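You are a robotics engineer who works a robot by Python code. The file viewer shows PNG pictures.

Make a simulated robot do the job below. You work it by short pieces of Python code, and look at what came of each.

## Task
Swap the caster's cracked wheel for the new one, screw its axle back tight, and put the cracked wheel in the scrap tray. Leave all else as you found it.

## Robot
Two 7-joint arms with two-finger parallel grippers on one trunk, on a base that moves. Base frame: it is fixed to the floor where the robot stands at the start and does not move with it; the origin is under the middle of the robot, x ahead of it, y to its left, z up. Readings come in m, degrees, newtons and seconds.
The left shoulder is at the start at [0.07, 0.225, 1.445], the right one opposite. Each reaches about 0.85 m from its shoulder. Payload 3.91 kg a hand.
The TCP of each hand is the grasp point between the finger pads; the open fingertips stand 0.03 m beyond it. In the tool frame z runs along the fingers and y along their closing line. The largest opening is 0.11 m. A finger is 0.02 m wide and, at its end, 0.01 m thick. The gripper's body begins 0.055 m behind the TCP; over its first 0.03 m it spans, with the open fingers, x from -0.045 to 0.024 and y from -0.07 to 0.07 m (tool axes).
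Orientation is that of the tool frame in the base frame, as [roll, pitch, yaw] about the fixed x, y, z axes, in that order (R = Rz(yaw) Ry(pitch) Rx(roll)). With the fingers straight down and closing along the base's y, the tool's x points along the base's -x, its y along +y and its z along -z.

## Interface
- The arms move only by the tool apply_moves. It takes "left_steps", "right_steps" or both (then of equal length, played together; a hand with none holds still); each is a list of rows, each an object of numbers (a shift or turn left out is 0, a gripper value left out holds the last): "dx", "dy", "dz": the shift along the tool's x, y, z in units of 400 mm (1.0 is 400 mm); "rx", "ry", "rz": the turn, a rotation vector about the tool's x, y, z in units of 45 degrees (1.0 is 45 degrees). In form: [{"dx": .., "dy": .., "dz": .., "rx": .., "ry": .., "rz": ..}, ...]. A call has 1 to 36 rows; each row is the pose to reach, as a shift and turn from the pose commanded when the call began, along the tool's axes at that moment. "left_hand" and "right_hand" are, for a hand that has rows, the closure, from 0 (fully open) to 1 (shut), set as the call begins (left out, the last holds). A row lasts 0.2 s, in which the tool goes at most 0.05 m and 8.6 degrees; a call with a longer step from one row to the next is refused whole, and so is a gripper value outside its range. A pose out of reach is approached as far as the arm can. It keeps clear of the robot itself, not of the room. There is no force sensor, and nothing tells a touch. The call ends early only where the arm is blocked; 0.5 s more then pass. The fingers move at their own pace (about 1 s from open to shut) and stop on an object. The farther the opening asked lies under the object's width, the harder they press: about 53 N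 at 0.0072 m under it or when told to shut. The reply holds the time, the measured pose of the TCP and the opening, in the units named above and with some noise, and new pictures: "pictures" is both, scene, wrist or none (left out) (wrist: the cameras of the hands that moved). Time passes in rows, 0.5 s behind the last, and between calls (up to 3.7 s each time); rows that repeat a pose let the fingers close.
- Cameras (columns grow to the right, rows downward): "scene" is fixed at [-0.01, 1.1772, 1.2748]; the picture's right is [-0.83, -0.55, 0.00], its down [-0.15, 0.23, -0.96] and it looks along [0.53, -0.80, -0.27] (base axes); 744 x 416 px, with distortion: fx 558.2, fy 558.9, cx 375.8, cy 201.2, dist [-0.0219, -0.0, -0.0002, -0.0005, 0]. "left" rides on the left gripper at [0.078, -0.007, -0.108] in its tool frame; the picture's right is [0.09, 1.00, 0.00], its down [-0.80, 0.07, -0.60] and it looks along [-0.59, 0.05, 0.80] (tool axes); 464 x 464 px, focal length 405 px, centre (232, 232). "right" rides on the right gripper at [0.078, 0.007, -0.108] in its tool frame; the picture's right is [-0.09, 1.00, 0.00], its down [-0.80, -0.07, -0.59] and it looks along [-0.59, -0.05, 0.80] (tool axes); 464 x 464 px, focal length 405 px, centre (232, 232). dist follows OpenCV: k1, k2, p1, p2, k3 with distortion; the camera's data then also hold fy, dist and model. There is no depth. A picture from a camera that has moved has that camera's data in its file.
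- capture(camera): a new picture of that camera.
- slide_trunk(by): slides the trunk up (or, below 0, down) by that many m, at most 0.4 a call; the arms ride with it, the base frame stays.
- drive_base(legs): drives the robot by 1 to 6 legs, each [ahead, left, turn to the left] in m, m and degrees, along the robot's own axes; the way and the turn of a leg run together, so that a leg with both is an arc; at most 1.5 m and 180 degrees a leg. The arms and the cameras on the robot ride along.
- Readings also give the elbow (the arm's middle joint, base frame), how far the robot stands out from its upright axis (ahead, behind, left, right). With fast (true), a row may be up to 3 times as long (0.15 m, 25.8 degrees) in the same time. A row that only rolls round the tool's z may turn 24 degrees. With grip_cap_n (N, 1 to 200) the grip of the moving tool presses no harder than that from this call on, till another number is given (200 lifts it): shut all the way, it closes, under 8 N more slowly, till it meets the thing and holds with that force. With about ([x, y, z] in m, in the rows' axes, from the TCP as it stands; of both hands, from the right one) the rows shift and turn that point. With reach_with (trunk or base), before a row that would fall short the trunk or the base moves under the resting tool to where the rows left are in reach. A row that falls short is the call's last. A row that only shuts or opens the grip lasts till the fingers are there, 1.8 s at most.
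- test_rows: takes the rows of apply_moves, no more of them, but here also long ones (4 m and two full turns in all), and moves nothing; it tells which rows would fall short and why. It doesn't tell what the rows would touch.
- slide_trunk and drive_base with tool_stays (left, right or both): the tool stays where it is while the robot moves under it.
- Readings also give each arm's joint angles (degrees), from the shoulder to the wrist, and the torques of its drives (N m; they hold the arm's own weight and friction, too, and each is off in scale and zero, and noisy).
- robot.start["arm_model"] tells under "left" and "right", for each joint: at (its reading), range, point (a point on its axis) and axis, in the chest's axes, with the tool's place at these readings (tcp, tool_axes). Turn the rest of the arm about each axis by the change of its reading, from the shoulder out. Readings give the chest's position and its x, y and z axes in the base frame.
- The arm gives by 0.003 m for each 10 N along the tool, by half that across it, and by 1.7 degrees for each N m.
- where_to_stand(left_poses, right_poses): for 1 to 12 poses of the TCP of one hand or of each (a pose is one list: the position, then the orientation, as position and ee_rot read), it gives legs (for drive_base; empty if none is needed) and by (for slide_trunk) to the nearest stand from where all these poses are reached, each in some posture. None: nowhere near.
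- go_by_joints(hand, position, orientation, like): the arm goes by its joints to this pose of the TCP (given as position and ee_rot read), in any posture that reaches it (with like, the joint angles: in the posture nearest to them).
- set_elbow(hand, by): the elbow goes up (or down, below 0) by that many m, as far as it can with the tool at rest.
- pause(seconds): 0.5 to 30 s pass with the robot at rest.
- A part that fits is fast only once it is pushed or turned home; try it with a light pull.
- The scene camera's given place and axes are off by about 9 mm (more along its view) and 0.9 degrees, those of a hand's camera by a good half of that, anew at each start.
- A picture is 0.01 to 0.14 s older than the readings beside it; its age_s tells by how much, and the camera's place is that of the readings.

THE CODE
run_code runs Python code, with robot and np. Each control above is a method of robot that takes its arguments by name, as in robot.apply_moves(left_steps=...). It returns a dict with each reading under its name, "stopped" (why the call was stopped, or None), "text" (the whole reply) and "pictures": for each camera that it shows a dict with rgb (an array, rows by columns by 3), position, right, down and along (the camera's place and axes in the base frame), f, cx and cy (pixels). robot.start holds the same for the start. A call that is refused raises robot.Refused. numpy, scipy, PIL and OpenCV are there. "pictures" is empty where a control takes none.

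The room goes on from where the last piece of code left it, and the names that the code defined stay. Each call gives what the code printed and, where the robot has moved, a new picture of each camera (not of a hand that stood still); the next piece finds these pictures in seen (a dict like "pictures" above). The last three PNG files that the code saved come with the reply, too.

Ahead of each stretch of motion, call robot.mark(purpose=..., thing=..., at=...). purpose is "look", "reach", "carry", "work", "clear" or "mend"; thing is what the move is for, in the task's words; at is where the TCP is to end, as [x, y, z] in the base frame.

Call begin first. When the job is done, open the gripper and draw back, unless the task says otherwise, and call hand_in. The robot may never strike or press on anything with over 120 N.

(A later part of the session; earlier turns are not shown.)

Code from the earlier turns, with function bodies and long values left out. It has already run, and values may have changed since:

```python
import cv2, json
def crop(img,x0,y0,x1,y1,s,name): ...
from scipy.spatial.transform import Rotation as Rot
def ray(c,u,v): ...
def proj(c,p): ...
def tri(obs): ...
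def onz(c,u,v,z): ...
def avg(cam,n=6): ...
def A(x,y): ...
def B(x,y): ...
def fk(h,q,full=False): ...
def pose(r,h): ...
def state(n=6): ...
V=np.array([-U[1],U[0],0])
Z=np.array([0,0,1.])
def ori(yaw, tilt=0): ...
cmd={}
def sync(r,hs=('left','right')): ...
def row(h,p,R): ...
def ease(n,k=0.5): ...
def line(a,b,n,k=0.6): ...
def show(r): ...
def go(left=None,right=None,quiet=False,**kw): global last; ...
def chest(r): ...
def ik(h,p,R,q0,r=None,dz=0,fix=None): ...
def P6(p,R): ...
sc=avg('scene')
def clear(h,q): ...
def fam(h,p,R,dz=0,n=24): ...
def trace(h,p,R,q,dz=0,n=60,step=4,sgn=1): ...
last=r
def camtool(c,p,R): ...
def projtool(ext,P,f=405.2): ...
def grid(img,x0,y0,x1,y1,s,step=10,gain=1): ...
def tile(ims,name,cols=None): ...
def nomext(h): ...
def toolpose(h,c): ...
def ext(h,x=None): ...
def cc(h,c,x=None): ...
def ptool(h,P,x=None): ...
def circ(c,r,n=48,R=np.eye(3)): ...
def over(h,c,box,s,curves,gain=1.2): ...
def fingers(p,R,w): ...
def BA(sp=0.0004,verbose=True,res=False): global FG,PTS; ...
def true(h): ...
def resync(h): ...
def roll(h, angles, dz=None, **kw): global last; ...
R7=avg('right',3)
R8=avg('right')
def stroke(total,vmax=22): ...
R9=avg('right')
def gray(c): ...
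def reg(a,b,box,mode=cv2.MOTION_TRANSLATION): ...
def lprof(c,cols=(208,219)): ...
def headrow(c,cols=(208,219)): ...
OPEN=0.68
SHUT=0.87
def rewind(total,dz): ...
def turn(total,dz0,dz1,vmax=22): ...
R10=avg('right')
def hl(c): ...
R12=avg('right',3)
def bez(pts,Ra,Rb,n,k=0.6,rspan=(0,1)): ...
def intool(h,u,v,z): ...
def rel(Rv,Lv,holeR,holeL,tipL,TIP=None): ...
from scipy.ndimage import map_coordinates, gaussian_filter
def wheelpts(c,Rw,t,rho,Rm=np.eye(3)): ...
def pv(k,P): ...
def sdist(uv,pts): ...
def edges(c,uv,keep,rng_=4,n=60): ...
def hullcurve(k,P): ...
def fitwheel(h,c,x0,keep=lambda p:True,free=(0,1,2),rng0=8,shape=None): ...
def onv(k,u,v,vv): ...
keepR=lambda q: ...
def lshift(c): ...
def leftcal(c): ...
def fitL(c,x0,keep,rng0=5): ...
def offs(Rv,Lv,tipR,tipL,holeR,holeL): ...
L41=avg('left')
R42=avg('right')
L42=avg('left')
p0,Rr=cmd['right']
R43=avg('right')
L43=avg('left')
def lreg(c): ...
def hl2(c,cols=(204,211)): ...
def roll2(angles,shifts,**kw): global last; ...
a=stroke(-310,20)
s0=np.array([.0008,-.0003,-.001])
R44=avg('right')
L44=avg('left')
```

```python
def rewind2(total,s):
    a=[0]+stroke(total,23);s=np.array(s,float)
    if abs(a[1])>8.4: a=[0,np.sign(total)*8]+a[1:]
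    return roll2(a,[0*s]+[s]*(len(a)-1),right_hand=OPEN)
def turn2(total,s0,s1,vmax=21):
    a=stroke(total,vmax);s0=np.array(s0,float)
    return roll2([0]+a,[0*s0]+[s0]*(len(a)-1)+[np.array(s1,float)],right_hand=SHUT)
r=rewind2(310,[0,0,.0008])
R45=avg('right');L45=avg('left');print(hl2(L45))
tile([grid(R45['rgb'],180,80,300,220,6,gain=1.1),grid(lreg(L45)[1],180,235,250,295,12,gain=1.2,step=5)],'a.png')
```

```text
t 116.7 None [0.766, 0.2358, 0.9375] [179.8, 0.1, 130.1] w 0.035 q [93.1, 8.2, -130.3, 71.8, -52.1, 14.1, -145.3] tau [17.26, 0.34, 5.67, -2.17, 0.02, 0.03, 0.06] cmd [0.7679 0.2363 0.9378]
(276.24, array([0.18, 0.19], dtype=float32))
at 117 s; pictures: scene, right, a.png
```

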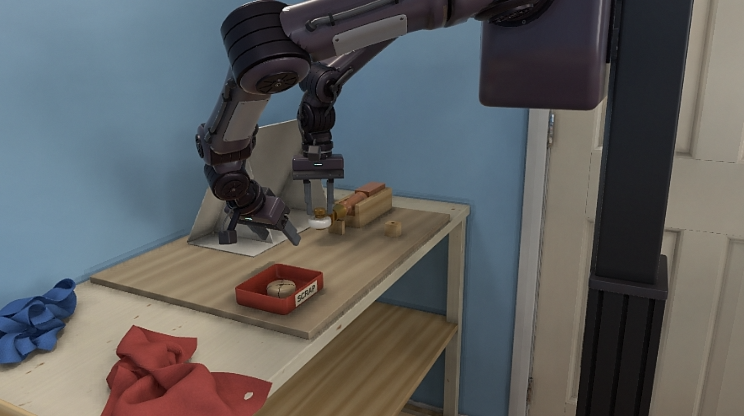

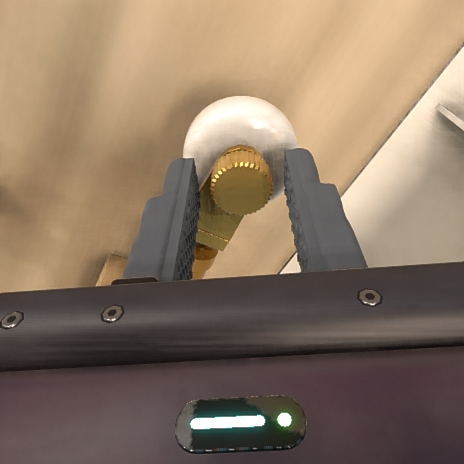

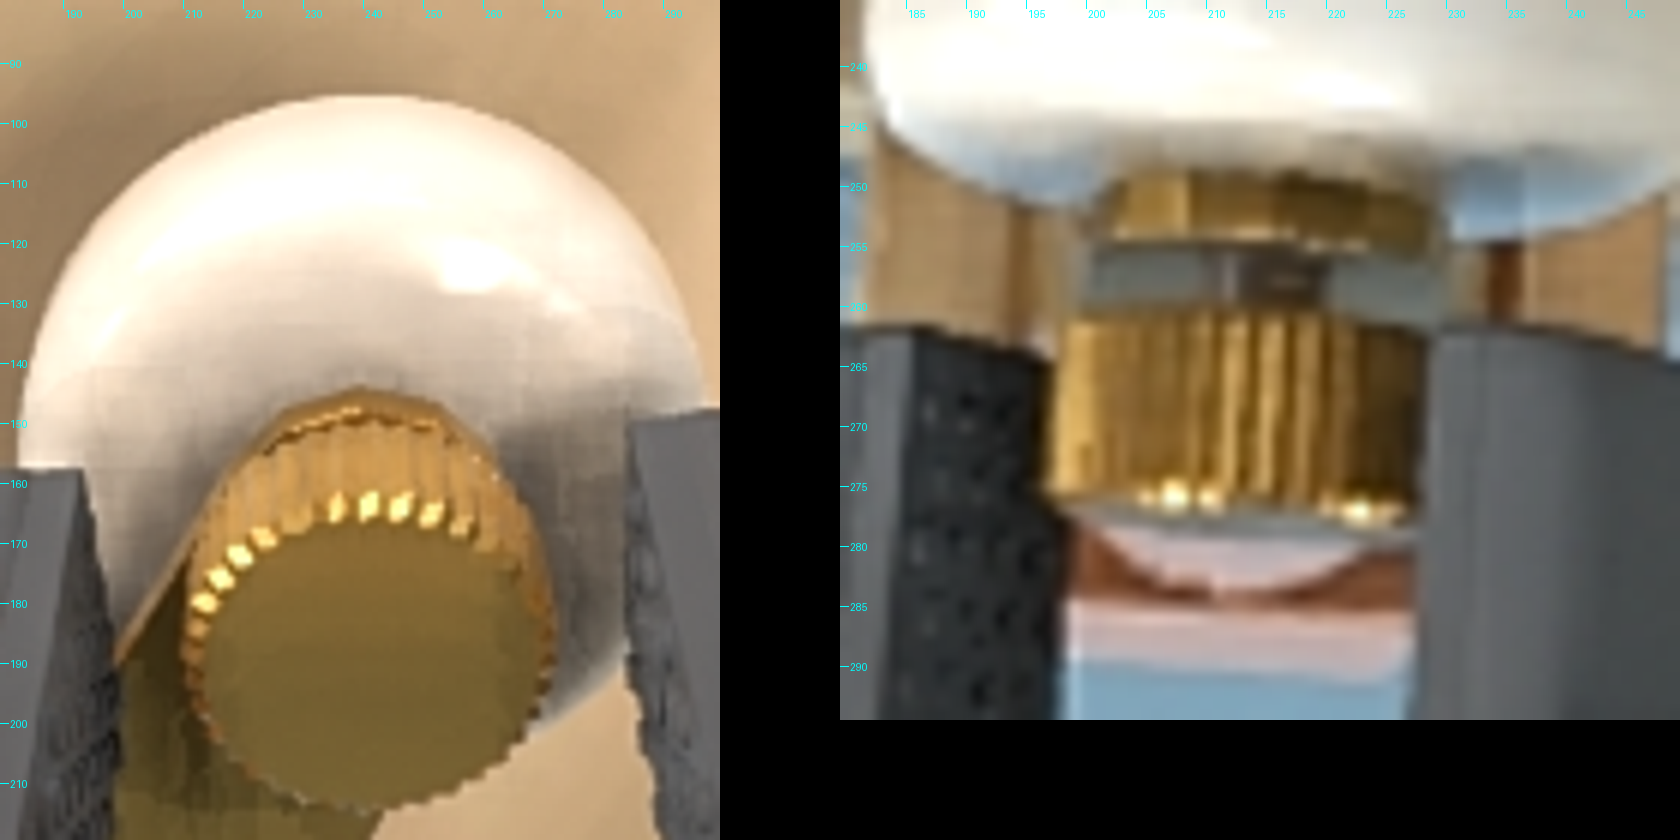

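```python
r=turn2(-310,[.0003,-.0003,-.0006],[.0003,-.0003,-.0011])
r=rewind2(310,[.0003,-.0002,.0002])
R46=avg('right');L46=avg('left');print(hl2(L46))
if 273.6<hl2(L46)[0]<275.6:
    r=turn2(-310,[0,0,-.0006],[0,0,-.0011])
    r=rewind2(310,[0,0,.0001])
R47=avg('right');L47=avg('left');print(hl2(L47))
tile([grid(R47['rgb'],180,80,300,220,5,gain=1.1),grid(lreg(L46)[1],185,235,245,295,10,gain=1.2,step=5),grid(lreg(L47)[1],185,235,245,295,10,gain=1.2,step=5)],'a.png')
```

```text
t 121.6 None [0.7667, 0.2341, 0.9366] [-180.0, 0.1, -180.0] w 0.0234 q [70.5, 15.4, -88.8, 62.7, -77.3, -15.0, 142.6] tau [17.46, -0.72, 7.27, 2.1, 0.34, 0.03, 0.0] cmd [0.7682 0.236  0.9367]
t 125.8 None [0.7661, 0.2351, 0.9366] [179.8, 0.0, 130.1] w 0.0354 q [93.4, 8.0, -130.9, 71.6, -51.6, 14.8, -145.1] tau [17.09, -0.36, 5.76, -2.53, -0.03, 0.13, 0.04] cmd [0.7685 0.2358 0.9369]
(274.49, array([-0.13,  0.19], dtype=float32))
t 130.4 None [0.7667, 0.2349, 0.9343] [-180.0, 0.2, 179.9] w 0.0235 q [71.0, 15.4, -89.9, 62.7, -76.6, -14.3, 143.0] tau [16.55, -0.23, 6.75, 1.71, -0.34, 0.24, 0.01] cmd [0.7685 0.2358 0.9358]
t 134.6 None [0.7662, 0.235, 0.9339] [179.4, -0.1, 130.0] w 0.0354 q [94.0, 7.6, -132.7, 72.2, -49.5, 15.2, -143.9] tau [17.49, -0.31, 5.4, -2.61, 0.02, 0.15, 0.02] cmd [0.7685 0.2358 0.9359]
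(279.73, array([0.93, 0.71], dtype=float32))
at 135 s; pictures: scene, a.png
```

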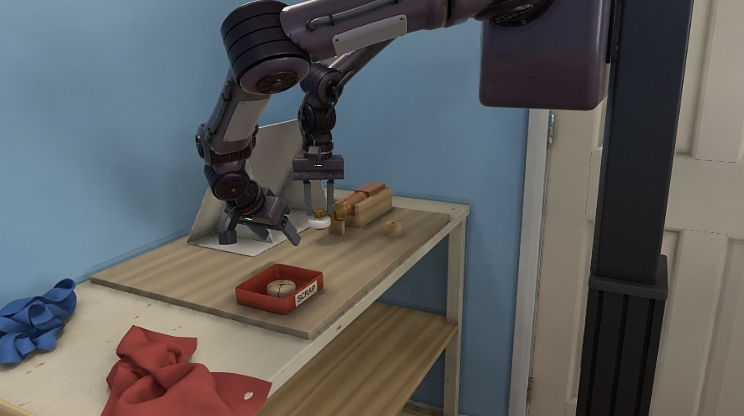

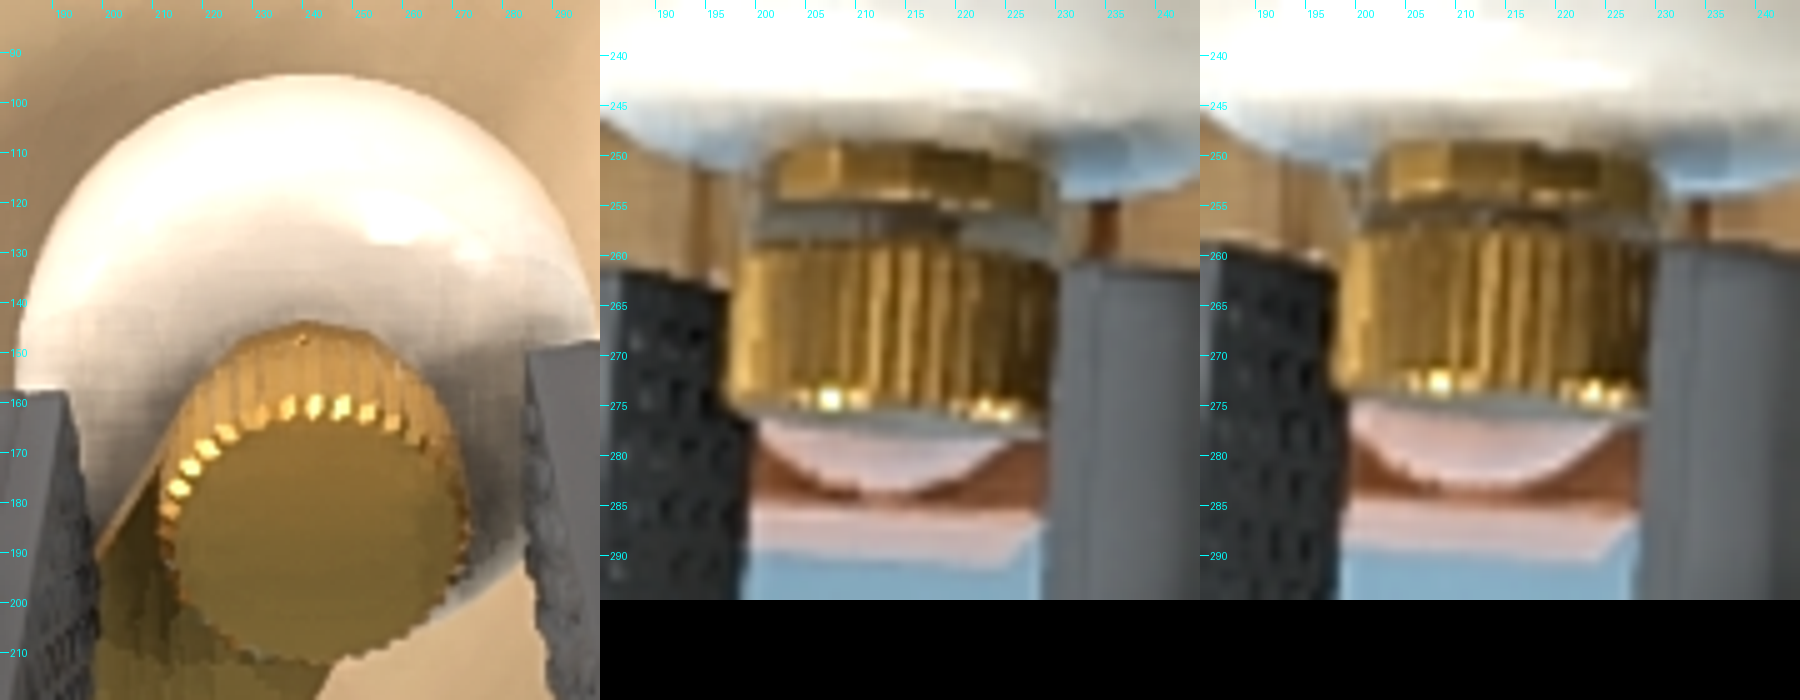

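```python
def hl2(c,cols=(205,211)):
    d,im=lreg(c);s=im[262:280,cols[0]:cols[1]].astype(float);s=(s[...,0]-s[...,2]*0.8).mean(1)*0+s[...,:2].mean((1,2))-0.6*s[...,2].mean(1);i=np.argmax(s[2:-2])+2;w=s[i-2:i+3]-s[i-2:i+3].min()
    return round(262+float((w*np.arange(i-2,i+3)).sum()/w.sum()),2),np.round(d,2)
print([hl2(c)[0] for c in (L45,L46,L47)])
r=roll2([0],[[0,0,.0012]])
r=turn2(-310,[0,0,-.0005],[0,0,-.001])
R48=avg('right',3)
r=rewind2(310,[0,0,.0003])
R49=avg('right');L49=avg('left');print(hl2(L49))
tile([grid(R49['rgb'],180,80,300,220,5,gain=1.1),grid(lreg(L47)[1],185,235,245,295,10,gain=1.2,step=5),grid(lreg(L49)[1],185,235,245,295,10,gain=1.2,step=5)],'a.png')
```

```text
[275.45, 273.78, 272.45]
t 134.9 None [0.7667, 0.2346, 0.9355] [179.5, -0.1, 129.9] w 0.0354 q [94.1, 7.7, -132.5, 72.5, -49.7, 15.2, -143.7] tau [17.24, 0.48, 5.73, -2.07, -0.09, 0.03, 0.07] cmd [0.7685 0.2358 0.9371]
t 140.0 None [0.7675, 0.2354, 0.9358] [-180.0, 0.2, 180.0] w 0.0231 q [70.0, 15.4, -88.0, 62.4, -77.5, -15.6, 142.3] tau [16.65, -1.16, 6.77, 1.84, -0.29, 0.18, -0.04] cmd [0.7685 0.2358 0.9361]
t 144.3 None [0.7664, 0.2337, 0.9349] [179.7, -0.1, 130.1] w 0.0351 q [92.2, 8.9, -129.6, 71.5, -52.3, 13.4, -146.2] tau [17.45, -0.46, 5.51, -1.95, -0.06, 0.15, -0.03] cmd [0.7685 0.2358 0.9364]
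(270.77, array([0.1 , 0.58], dtype=float32))
at 144 s; pictures: scene, a.png
```

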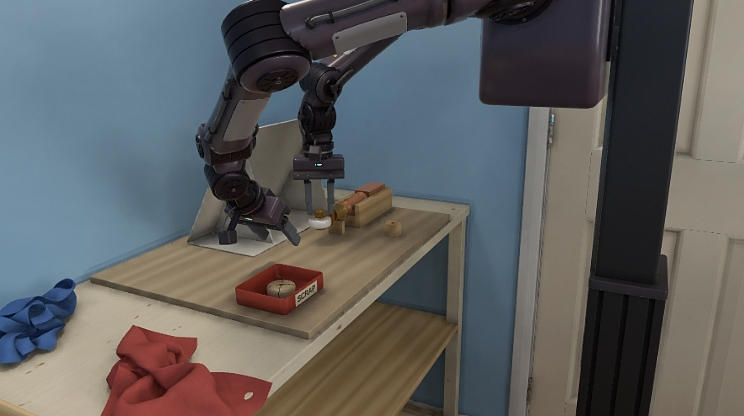

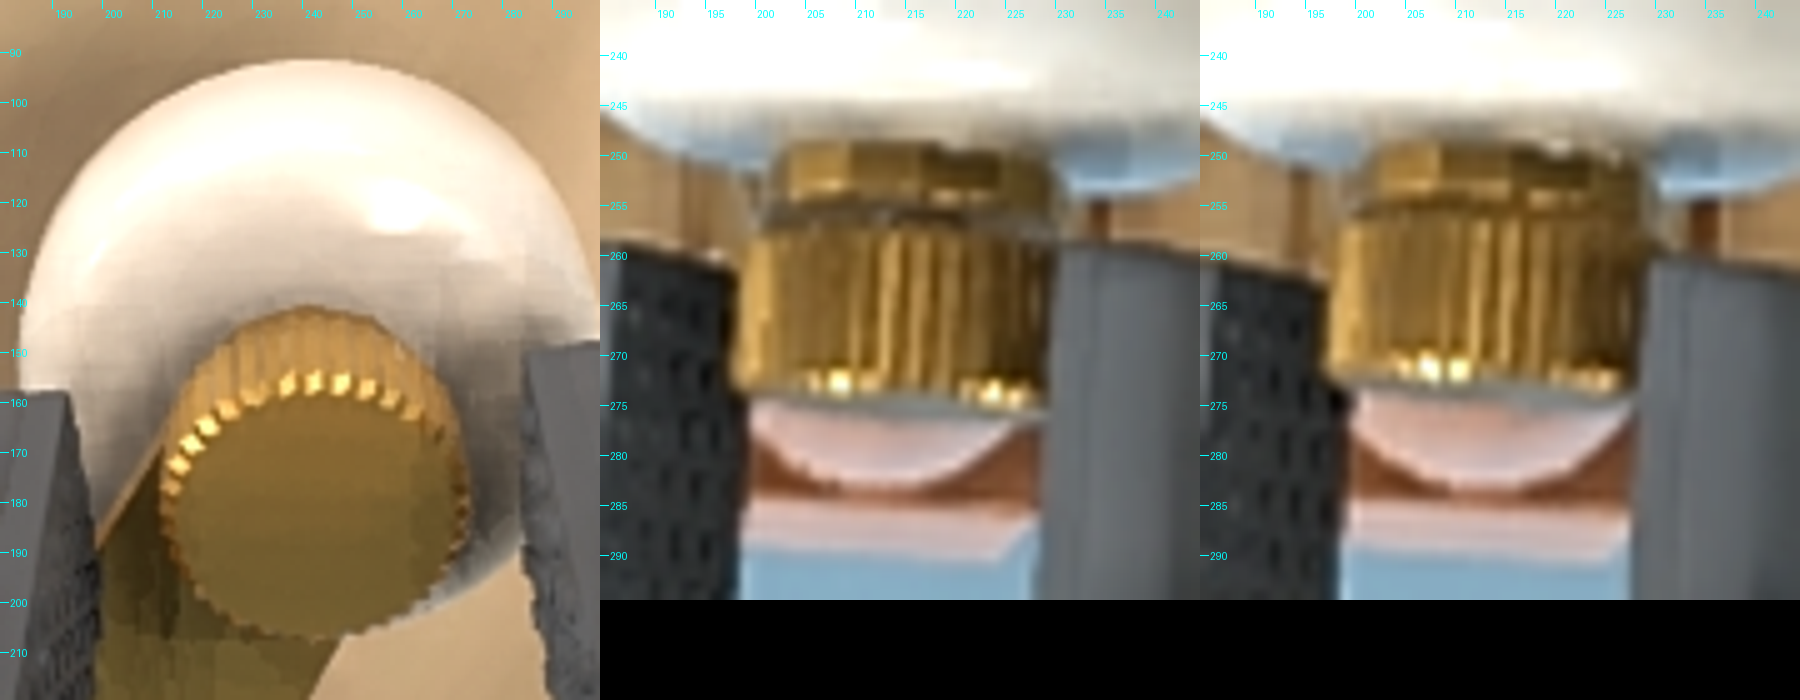

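```python
r=turn2(-150,[0,0,-.0004],[0,0,-.0007],vmax=18)
tot=150;log=[]
while abs(r['right_joint torques'][6])<0.2 and tot<300 and not r['stopped']:
    r=roll2([-8,-18,-25],[[0,0,0]]*3);tot+=25;print(tot)
R50=avg('right');L50=avg('left');print(tot,hl2(L50))
tile([grid(R50['rgb'],180,80,300,220,5,gain=1.1),grid(lreg(L50)[1],185,235,245,295,10,gain=1.2,step=5)],'a.png')
```

```text
t 147.5 None [0.7664, 0.2355, 0.9355] [-179.9, -0.2, -20.1] w 0.0234 q [74.0, 15.2, -95.9, 64.0, -73.8, -9.7, -14.4] tau [16.3, 0.0, 5.84, 0.19, -0.52, -0.47, 0.02] cmd [0.7685 0.2358 0.9357]
t 148.4 None [0.7666, 0.2357, 0.9354] [-179.8, -0.1, -44.8] w 0.0234 q [71.3, 15.6, -90.9, 63.1, -75.9, -13.4, 8.2] tau [16.02, 1.34, 5.33, -0.31, -0.85, -0.61, 0.07] cmd [0.7685 0.2358 0.9357]
175
t 149.4 None [0.7671, 0.2336, 0.9346] [-179.8, 0.1, -69.7] w 0.023 q [71.8, 15.8, -91.3, 63.7, -75.9, -13.2, 33.4] tau [16.48, -1.45, 6.51, 1.32, -0.45, 0.29, 0.24] cmd [0.7685 0.2358 0.9357]
200
200 (269.79, array([-0.19,  0.36], dtype=float32))
at 149 s; pictures: scene, right, a.png
```

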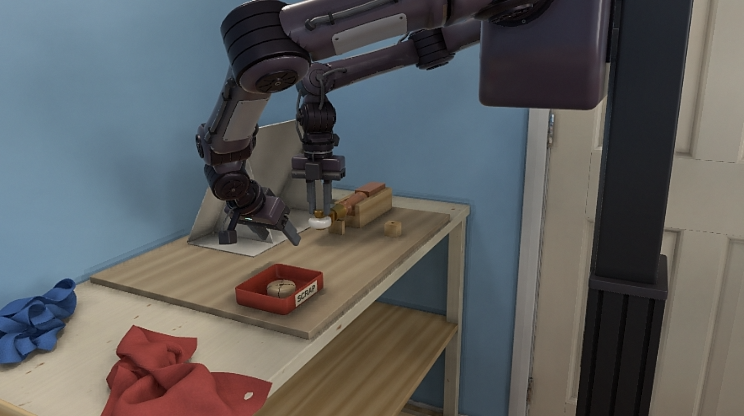

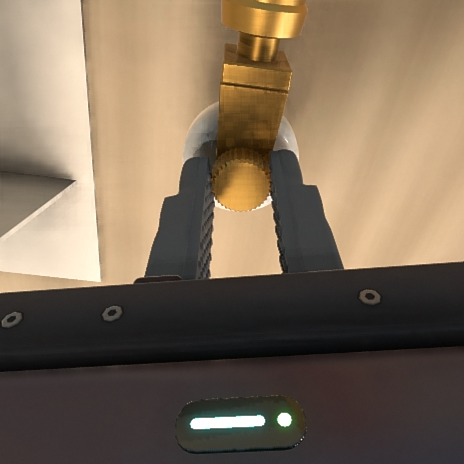

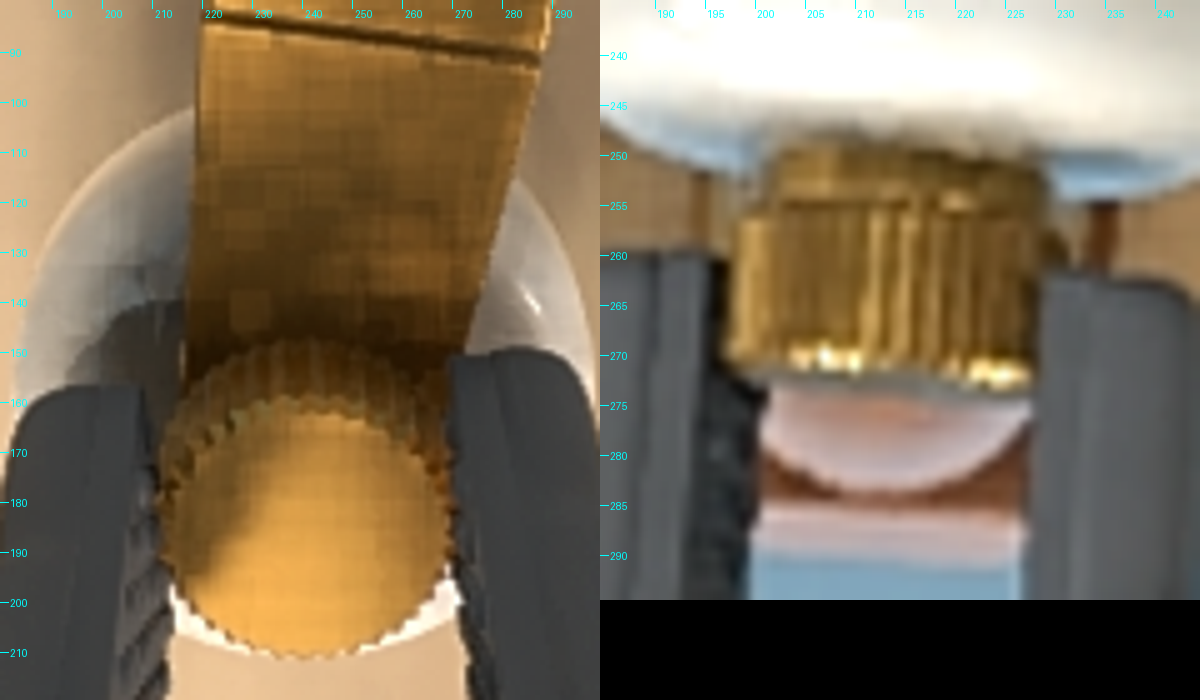

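```python
taus=[r['right_joint torques'][6]];RS=[R50]
for i in range(3):
    r=roll2([-5,-10],[[0,0,0]]*2);tot+=10;taus.append(r['right_joint torques'][6]);RS.append(avg('right',4))
    if taus[-1]>0.6 or r['stopped'] or (i>0 and taus[-1]<taus[-2]+0.03): break
print(tot,taus)
tile([grid(c['rgb'],200,140,285,220,5,gain=1.4) for c in RS],'a.png')
```

```text
t 150.2 None [0.7668, 0.2337, 0.9345] [-179.6, 0.3, -79.3] w 0.023 q [72.6, 15.7, -93.2, 63.9, -74.8, -11.8, 43.8] tau [15.75, -1.42, 7.09, 2.05, -0.17, 0.6, 0.33] cmd [0.7685 0.2358 0.9357]
t 151.1 None [0.7672, 0.2346, 0.9349] [-179.9, 0.0, -89.2] w 0.0229 q [71.5, 15.4, -91.2, 63.0, -75.9, -13.3, 52.7] tau [16.11, -0.37, 7.0, 1.67, -0.17, 0.35, 0.44] cmd [0.7685 0.2358 0.9357]
t 151.8 None [0.7671, 0.2346, 0.9349] [-179.8, -0.1, -99.4] w 0.0234 q [72.8, 15.4, -93.2, 63.7, -75.3, -11.8, 63.8] tau [15.86, -1.89, 7.02, 1.64, -0.42, 0.46, 0.29] cmd [0.7685 0.2358 0.9357]
230 [0.24, 0.33, 0.44, 0.29]
at 152 s; pictures: scene, right, a.png
```

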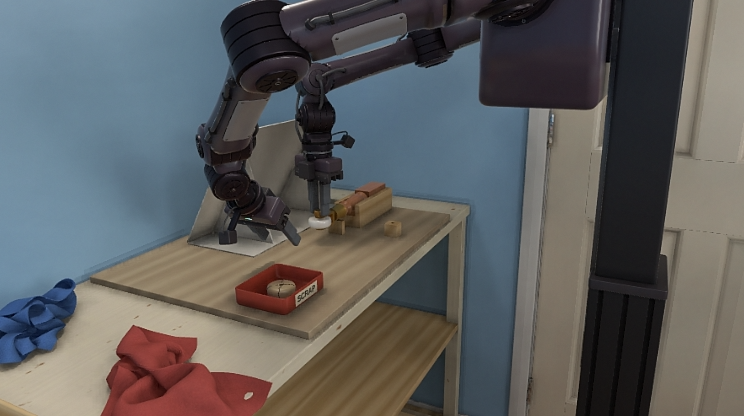

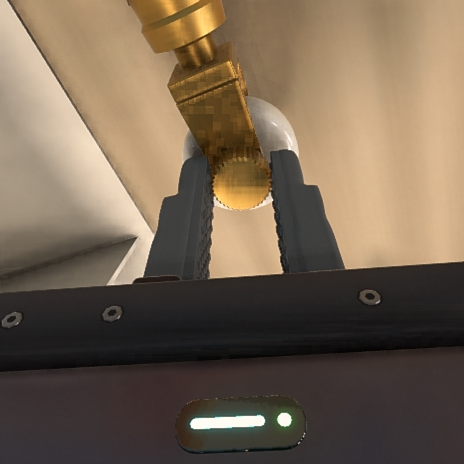

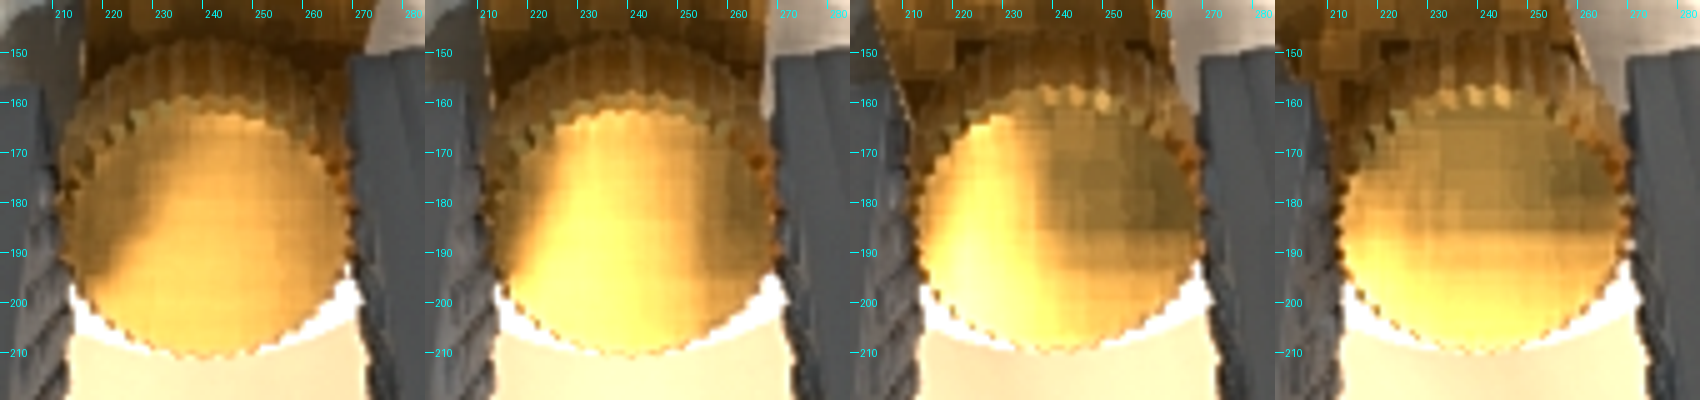

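```python
def knurl(c,zt=.0215,c0=None,angs=(120,240)):
    im=gaussian_filter(c['rgb'].astype(float),(.3,.3,0));b=im[...,2]
    hc=intool('right',240.3,184.5,zt) if c0 is None else c0
    A_=np.radians(np.arange(angs[0],angs[1],0.5));rr=np.arange(.0105,.0142,.0001);out=[]
    for a in A_:
        P=hc+np.c_[rr*np.cos(a),rr*np.sin(a),0*rr];uv=ptool('right',P);v=map_coordinates(b,[uv[:,1],uv[:,0]],order=1)
        lo,hi=v[:4].mean(),v[-3:].mean();out.append(rr[-1]-np.sum(np.clip((v-lo)/(hi-lo+1e-6),0,1))*.0001)
    out=np.array(out);co=np.polyfit(A_,out,3);return A_,out-np.polyval(co,A_)
for c in RS:
    A_,y=knurl(c,angs=(135,225));sp={n:np.sum(y*np.exp(1j*n*A_))/len(y)*1e3 for n in range(24,49)}
    n=max(sp,key=lambda n:abs(sp[n]));print(n,round(abs(sp[n]),3),{m:round(np.degrees(np.angle(np.sum(y*np.exp(1j*m*(A_-np.pi)))))) for m in (32,36,40)})
for c in (R45,R47,R49,R10,R12):
    pass
tile([grid(c['rgb'],205,185,275,218,12,gain=1.0) for c in RS],'a.png',2)
```

```text
37 0.106 {32: 1, 36: -176, 40: 180}
36 0.106 {32: 59, 36: 151, 40: -23}
36 0.102 {32: -64, 36: -73, 40: 52}
34 0.116 {32: -45, 36: -10, 40: 162}
at 152 s; pictures: a.png
```

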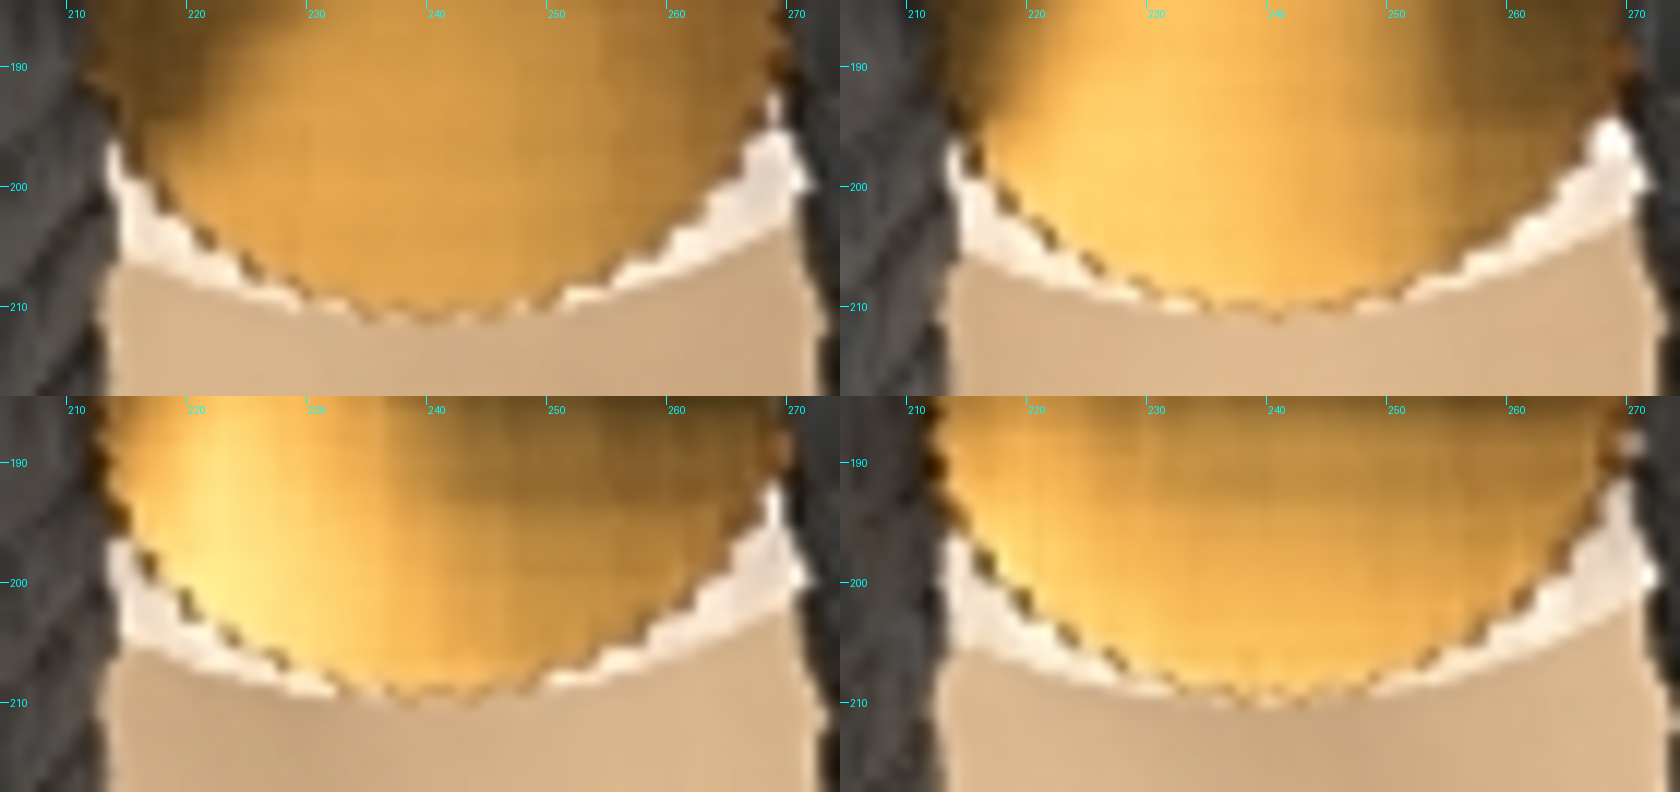

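```python
y0=r['right_ee_rot'][2]
r=roll2([0,-3,-7,-11,-15],[[0,0,0]]*5,right_hand=1.0)
R51=avg('right');L51=avg('left');print('turned',r['right_ee_rot'][2]-y0,hl2(L51))
for c in (RS[-1],R51):
    A_,y=knurl(c,angs=(135,225));z=np.sum(y*np.exp(1j*36*(A_-np.pi)))/len(y)*1e3;print(round(abs(z),3),round(np.degrees(np.angle(z))))
tile([grid(RS[-1]['rgb'],205,140,280,218,8),grid(R51['rgb'],205,140,280,218,8),grid(lreg(L51)[1],185,235,245,295,10,gain=1.2,step=5)],'a.png')
```

```text
t 153.6 None [0.767, 0.2344, 0.9347] [180.0, 0.0, -114.5] w 0.0231 q [71.1, 15.4, -90.0, 62.8, -76.6, -14.0, 77.4] tau [17.16, -1.62, 7.06, 1.08, 0.23, 0.13, 0.3] cmd [0.7685 0.2358 0.9357]
turned -15.099999999999994 (270.01, array([0.22, 0.36], dtype=float32))
0.073 -10
0.093 104
at 154 s; pictures: scene, right, a.png
```

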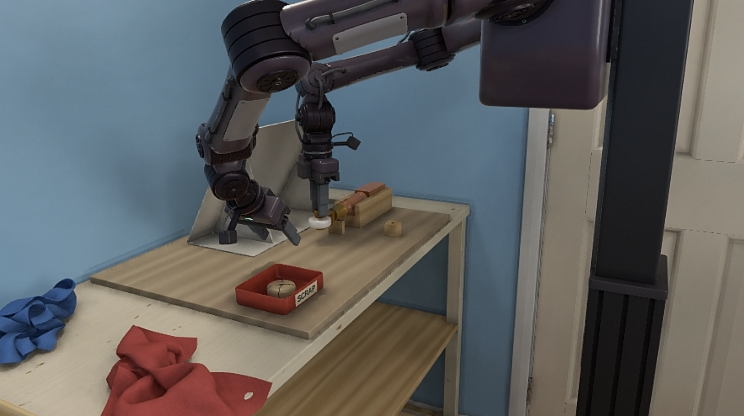

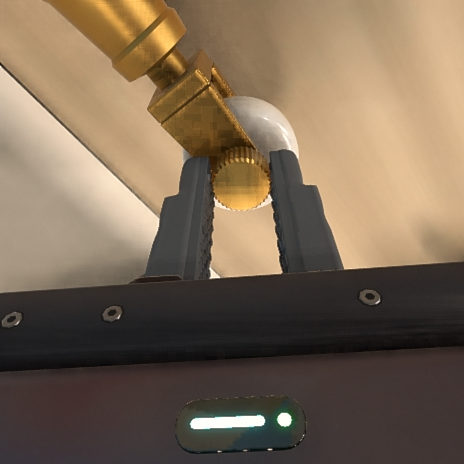

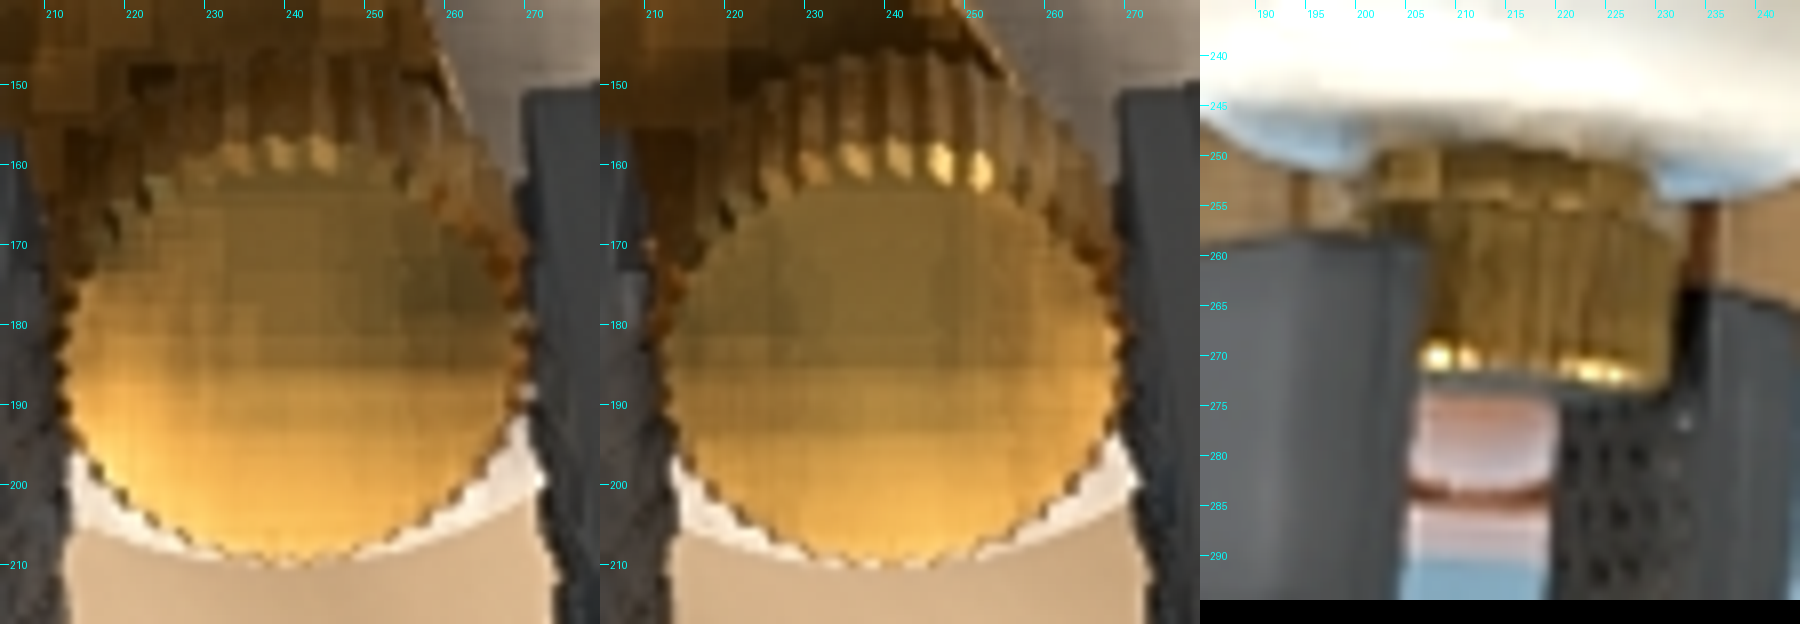

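```python
def ring(c,hc,r_,z,angs):
    A_=np.radians(np.arange(angs[0],angs[1],0.5));P=hc+np.c_[r_*np.cos(A_),r_*np.sin(A_),z+0*A_];uv=ptool('right',P)
    v=map_coordinates(gray(c),[uv[:,1],uv[:,0]],order=3);v=np.log(v+5);return A_,(v-np.polyval(np.polyfit(A_,v,4),A_))*np.hanning(len(v))
hc=intool('right',240.3,184.5,.0215)
for c in RS+[R51]:
    A_,y=ring(c,hc,.0122,.0008,(-45,45));sp={n:np.sum(y*np.exp(1j*n*A_)) for n in range(26,48)};n=max(sp,key=lambda n:abs(sp[n]))
    A2,y2=knurl(c,angs=(135,225));z=np.sum(y2*np.hanning(len(y2))*np.exp(1j*36*(A2-np.pi)))
    print('teeth',n,'near',round(np.degrees(np.angle(sp[36]))),round(abs(sp[36]),2),'far',round(np.degrees(np.angle(z))))
for c in (R44,R48,R43,R7,R8,R9):
    A_,y=ring(c,hc,.0122,.0008,(-60,60));sp={n:np.sum(y*np.exp(1j*n*A_)) for n in range(26,48)};n=max(sp,key=lambda n:abs(sp[n]));print(n,round(np.degrees(np.angle(sp[36]))))
```

```text
teeth 26 near -165 0.92 far -176
teeth 26 near -52 1.15 far 144
teeth 34 near 55 4.49 far -57
teeth 35 near 82 5.67 far -23
teeth 36 near -87 10.02 far 96
33 -19
38 -112
32 165
36 -55
36 -104
36 -169
at 154 s; pictures: none, as the robot has not moved
```

```python
p0,Rr=cmd['right'];q0,Rl=cmd['left']
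pR=np.array([0.68,0.13,1.04]);pLf=np.array([0.66,0.47,1.03])
pr=[(p0+z*Z,Rr) for z in (0.006,0.018)]+bez([p0+0.018*Z,p0+0.08*Z,pR],Rr,ori(215),9,k=0.5,rspan=(0.15,1))
pl=bez([q0,q0+0.07*Z+0.01*V,pLf],Rl,ori(105,20),11)
t=robot.test_rows(left_steps=[row('left',*x) for x in pl],right_steps=[row('right',*x) for x in pr])['text'];print(t)
robot.mark(purpose="clear",thing="caster's axle",at=pR.tolist())
r=go(right=[cmd['right']],right_hand=0.6,quiet=True)
R52=avg('right');L52=avg('left');print(r['right_grip_width'],hl2(L52))
if 'short' not in t:
    r=go(left=pl,right=pr,left_hand=0,right_hand=0)
SF=avg('scene');RF=avg('right');LF=avg('left')
tile([grid(lreg(L52)[1],175,205,260,295,8,gain=1.2),grid(R52['rgb'],170,80,310,225,5)],'a.png')
tile([grid(sc['rgb'],170,100,480,345,3,step=50),grid(SF['rgb'],170,100,480,345,3,step=50)],'b.png')
```

```text
every row is in reach
0.044 (269.8, array([0.73, 0.41], dtype=float32))
t 157.7 stopped None
left [0.6601, 0.4718, 1.0295] [-179.8, 20.3, 104.8] w 0.1096 q [90.4, 55.5, -107.1, 107.0, -56.6, 6.0, 58.4] tau [12.13, 0.12, 7.37, 0.27, 0.32, -0.1, -0.23] err mm [ 0.1  1.8 -0.5]
right [0.679, 0.1293, 1.0376] [-179.8, 0.4, -144.9] w 0.1098 q [97.6, 42.1, -111.5, 109.7, -72.3, -0.8, 128.8] tau [13.09, -0.95, 7.64, -0.39, -0.04, 0.1, -0.02] err mm [-1.  -0.7 -2.4]
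at 158 s; pictures: scene, right, left, a.png, b.png
```

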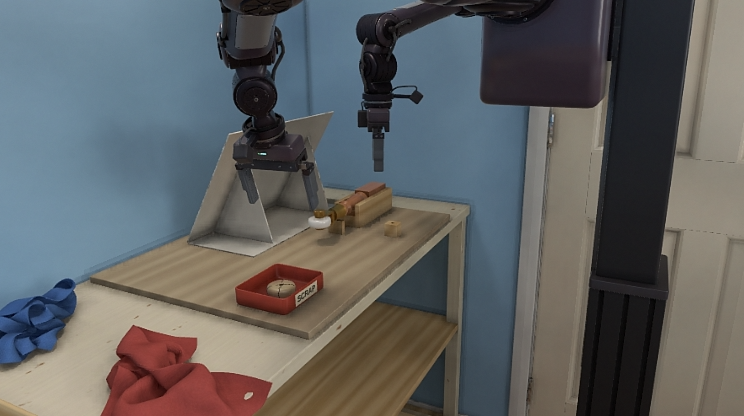

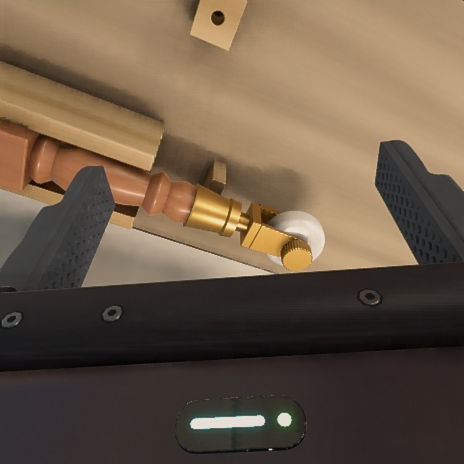

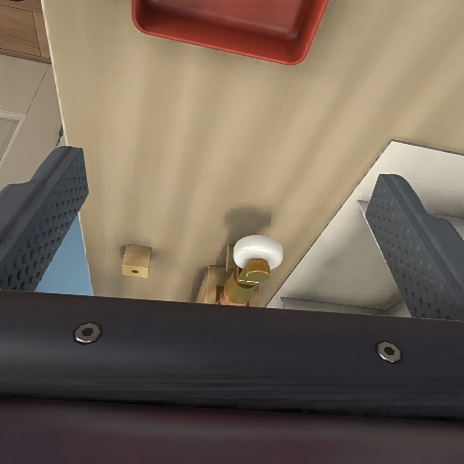

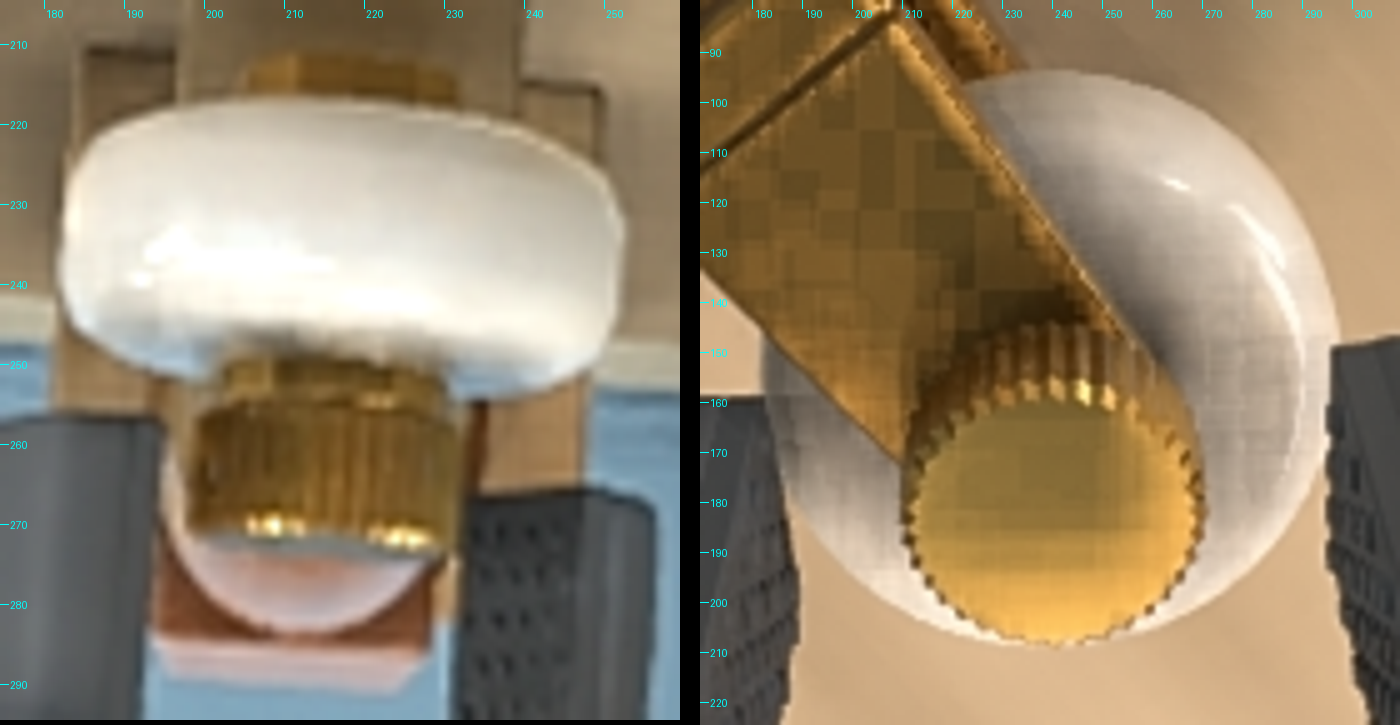

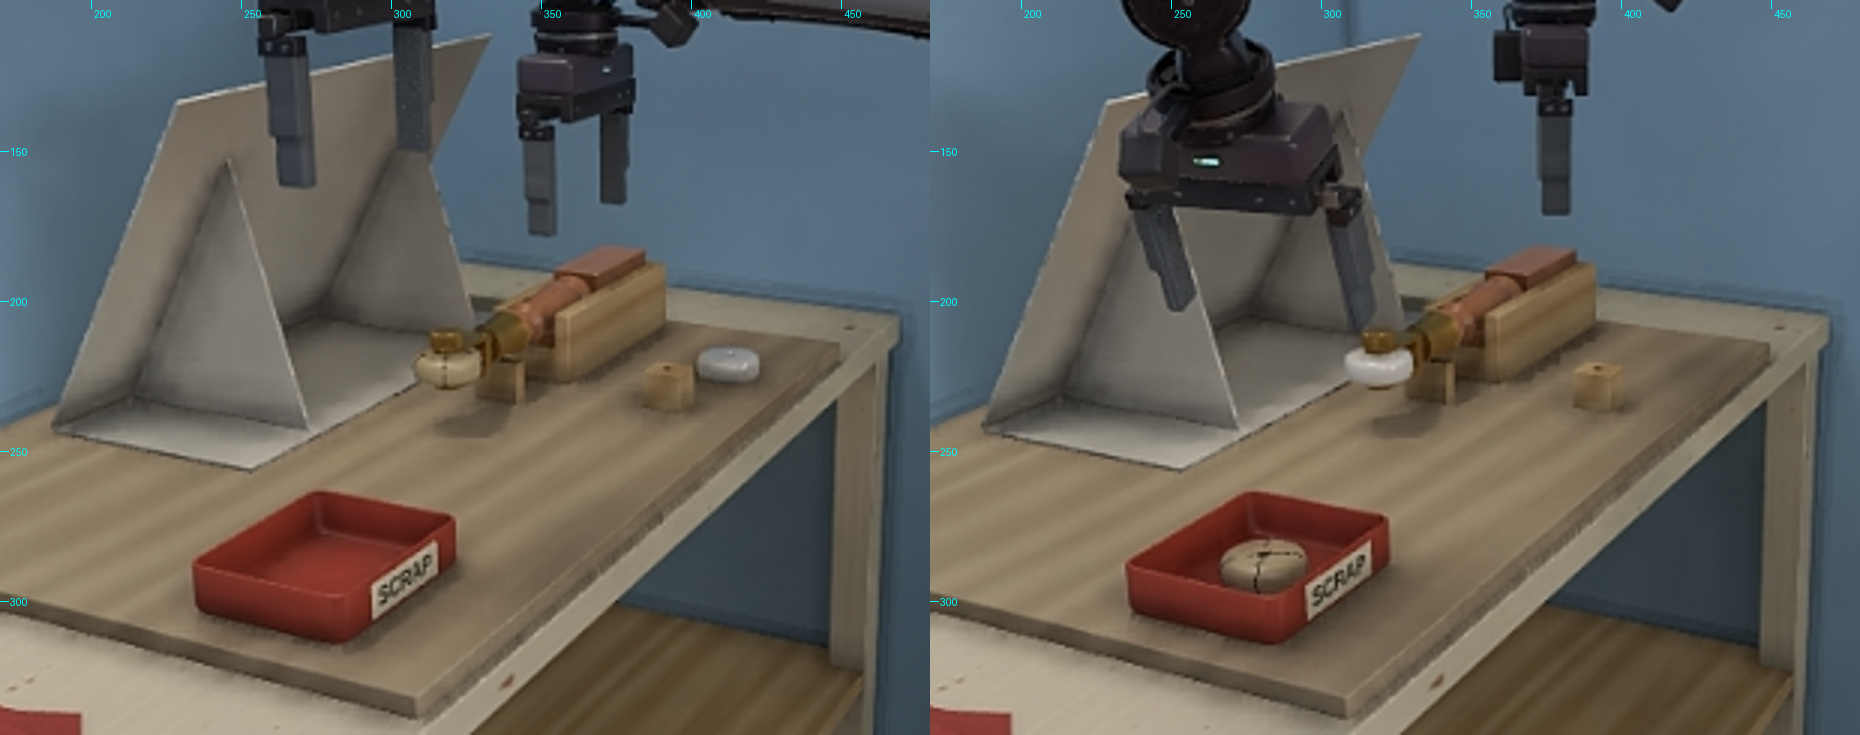

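Request:
hand_in()

```text
Handed in.
```

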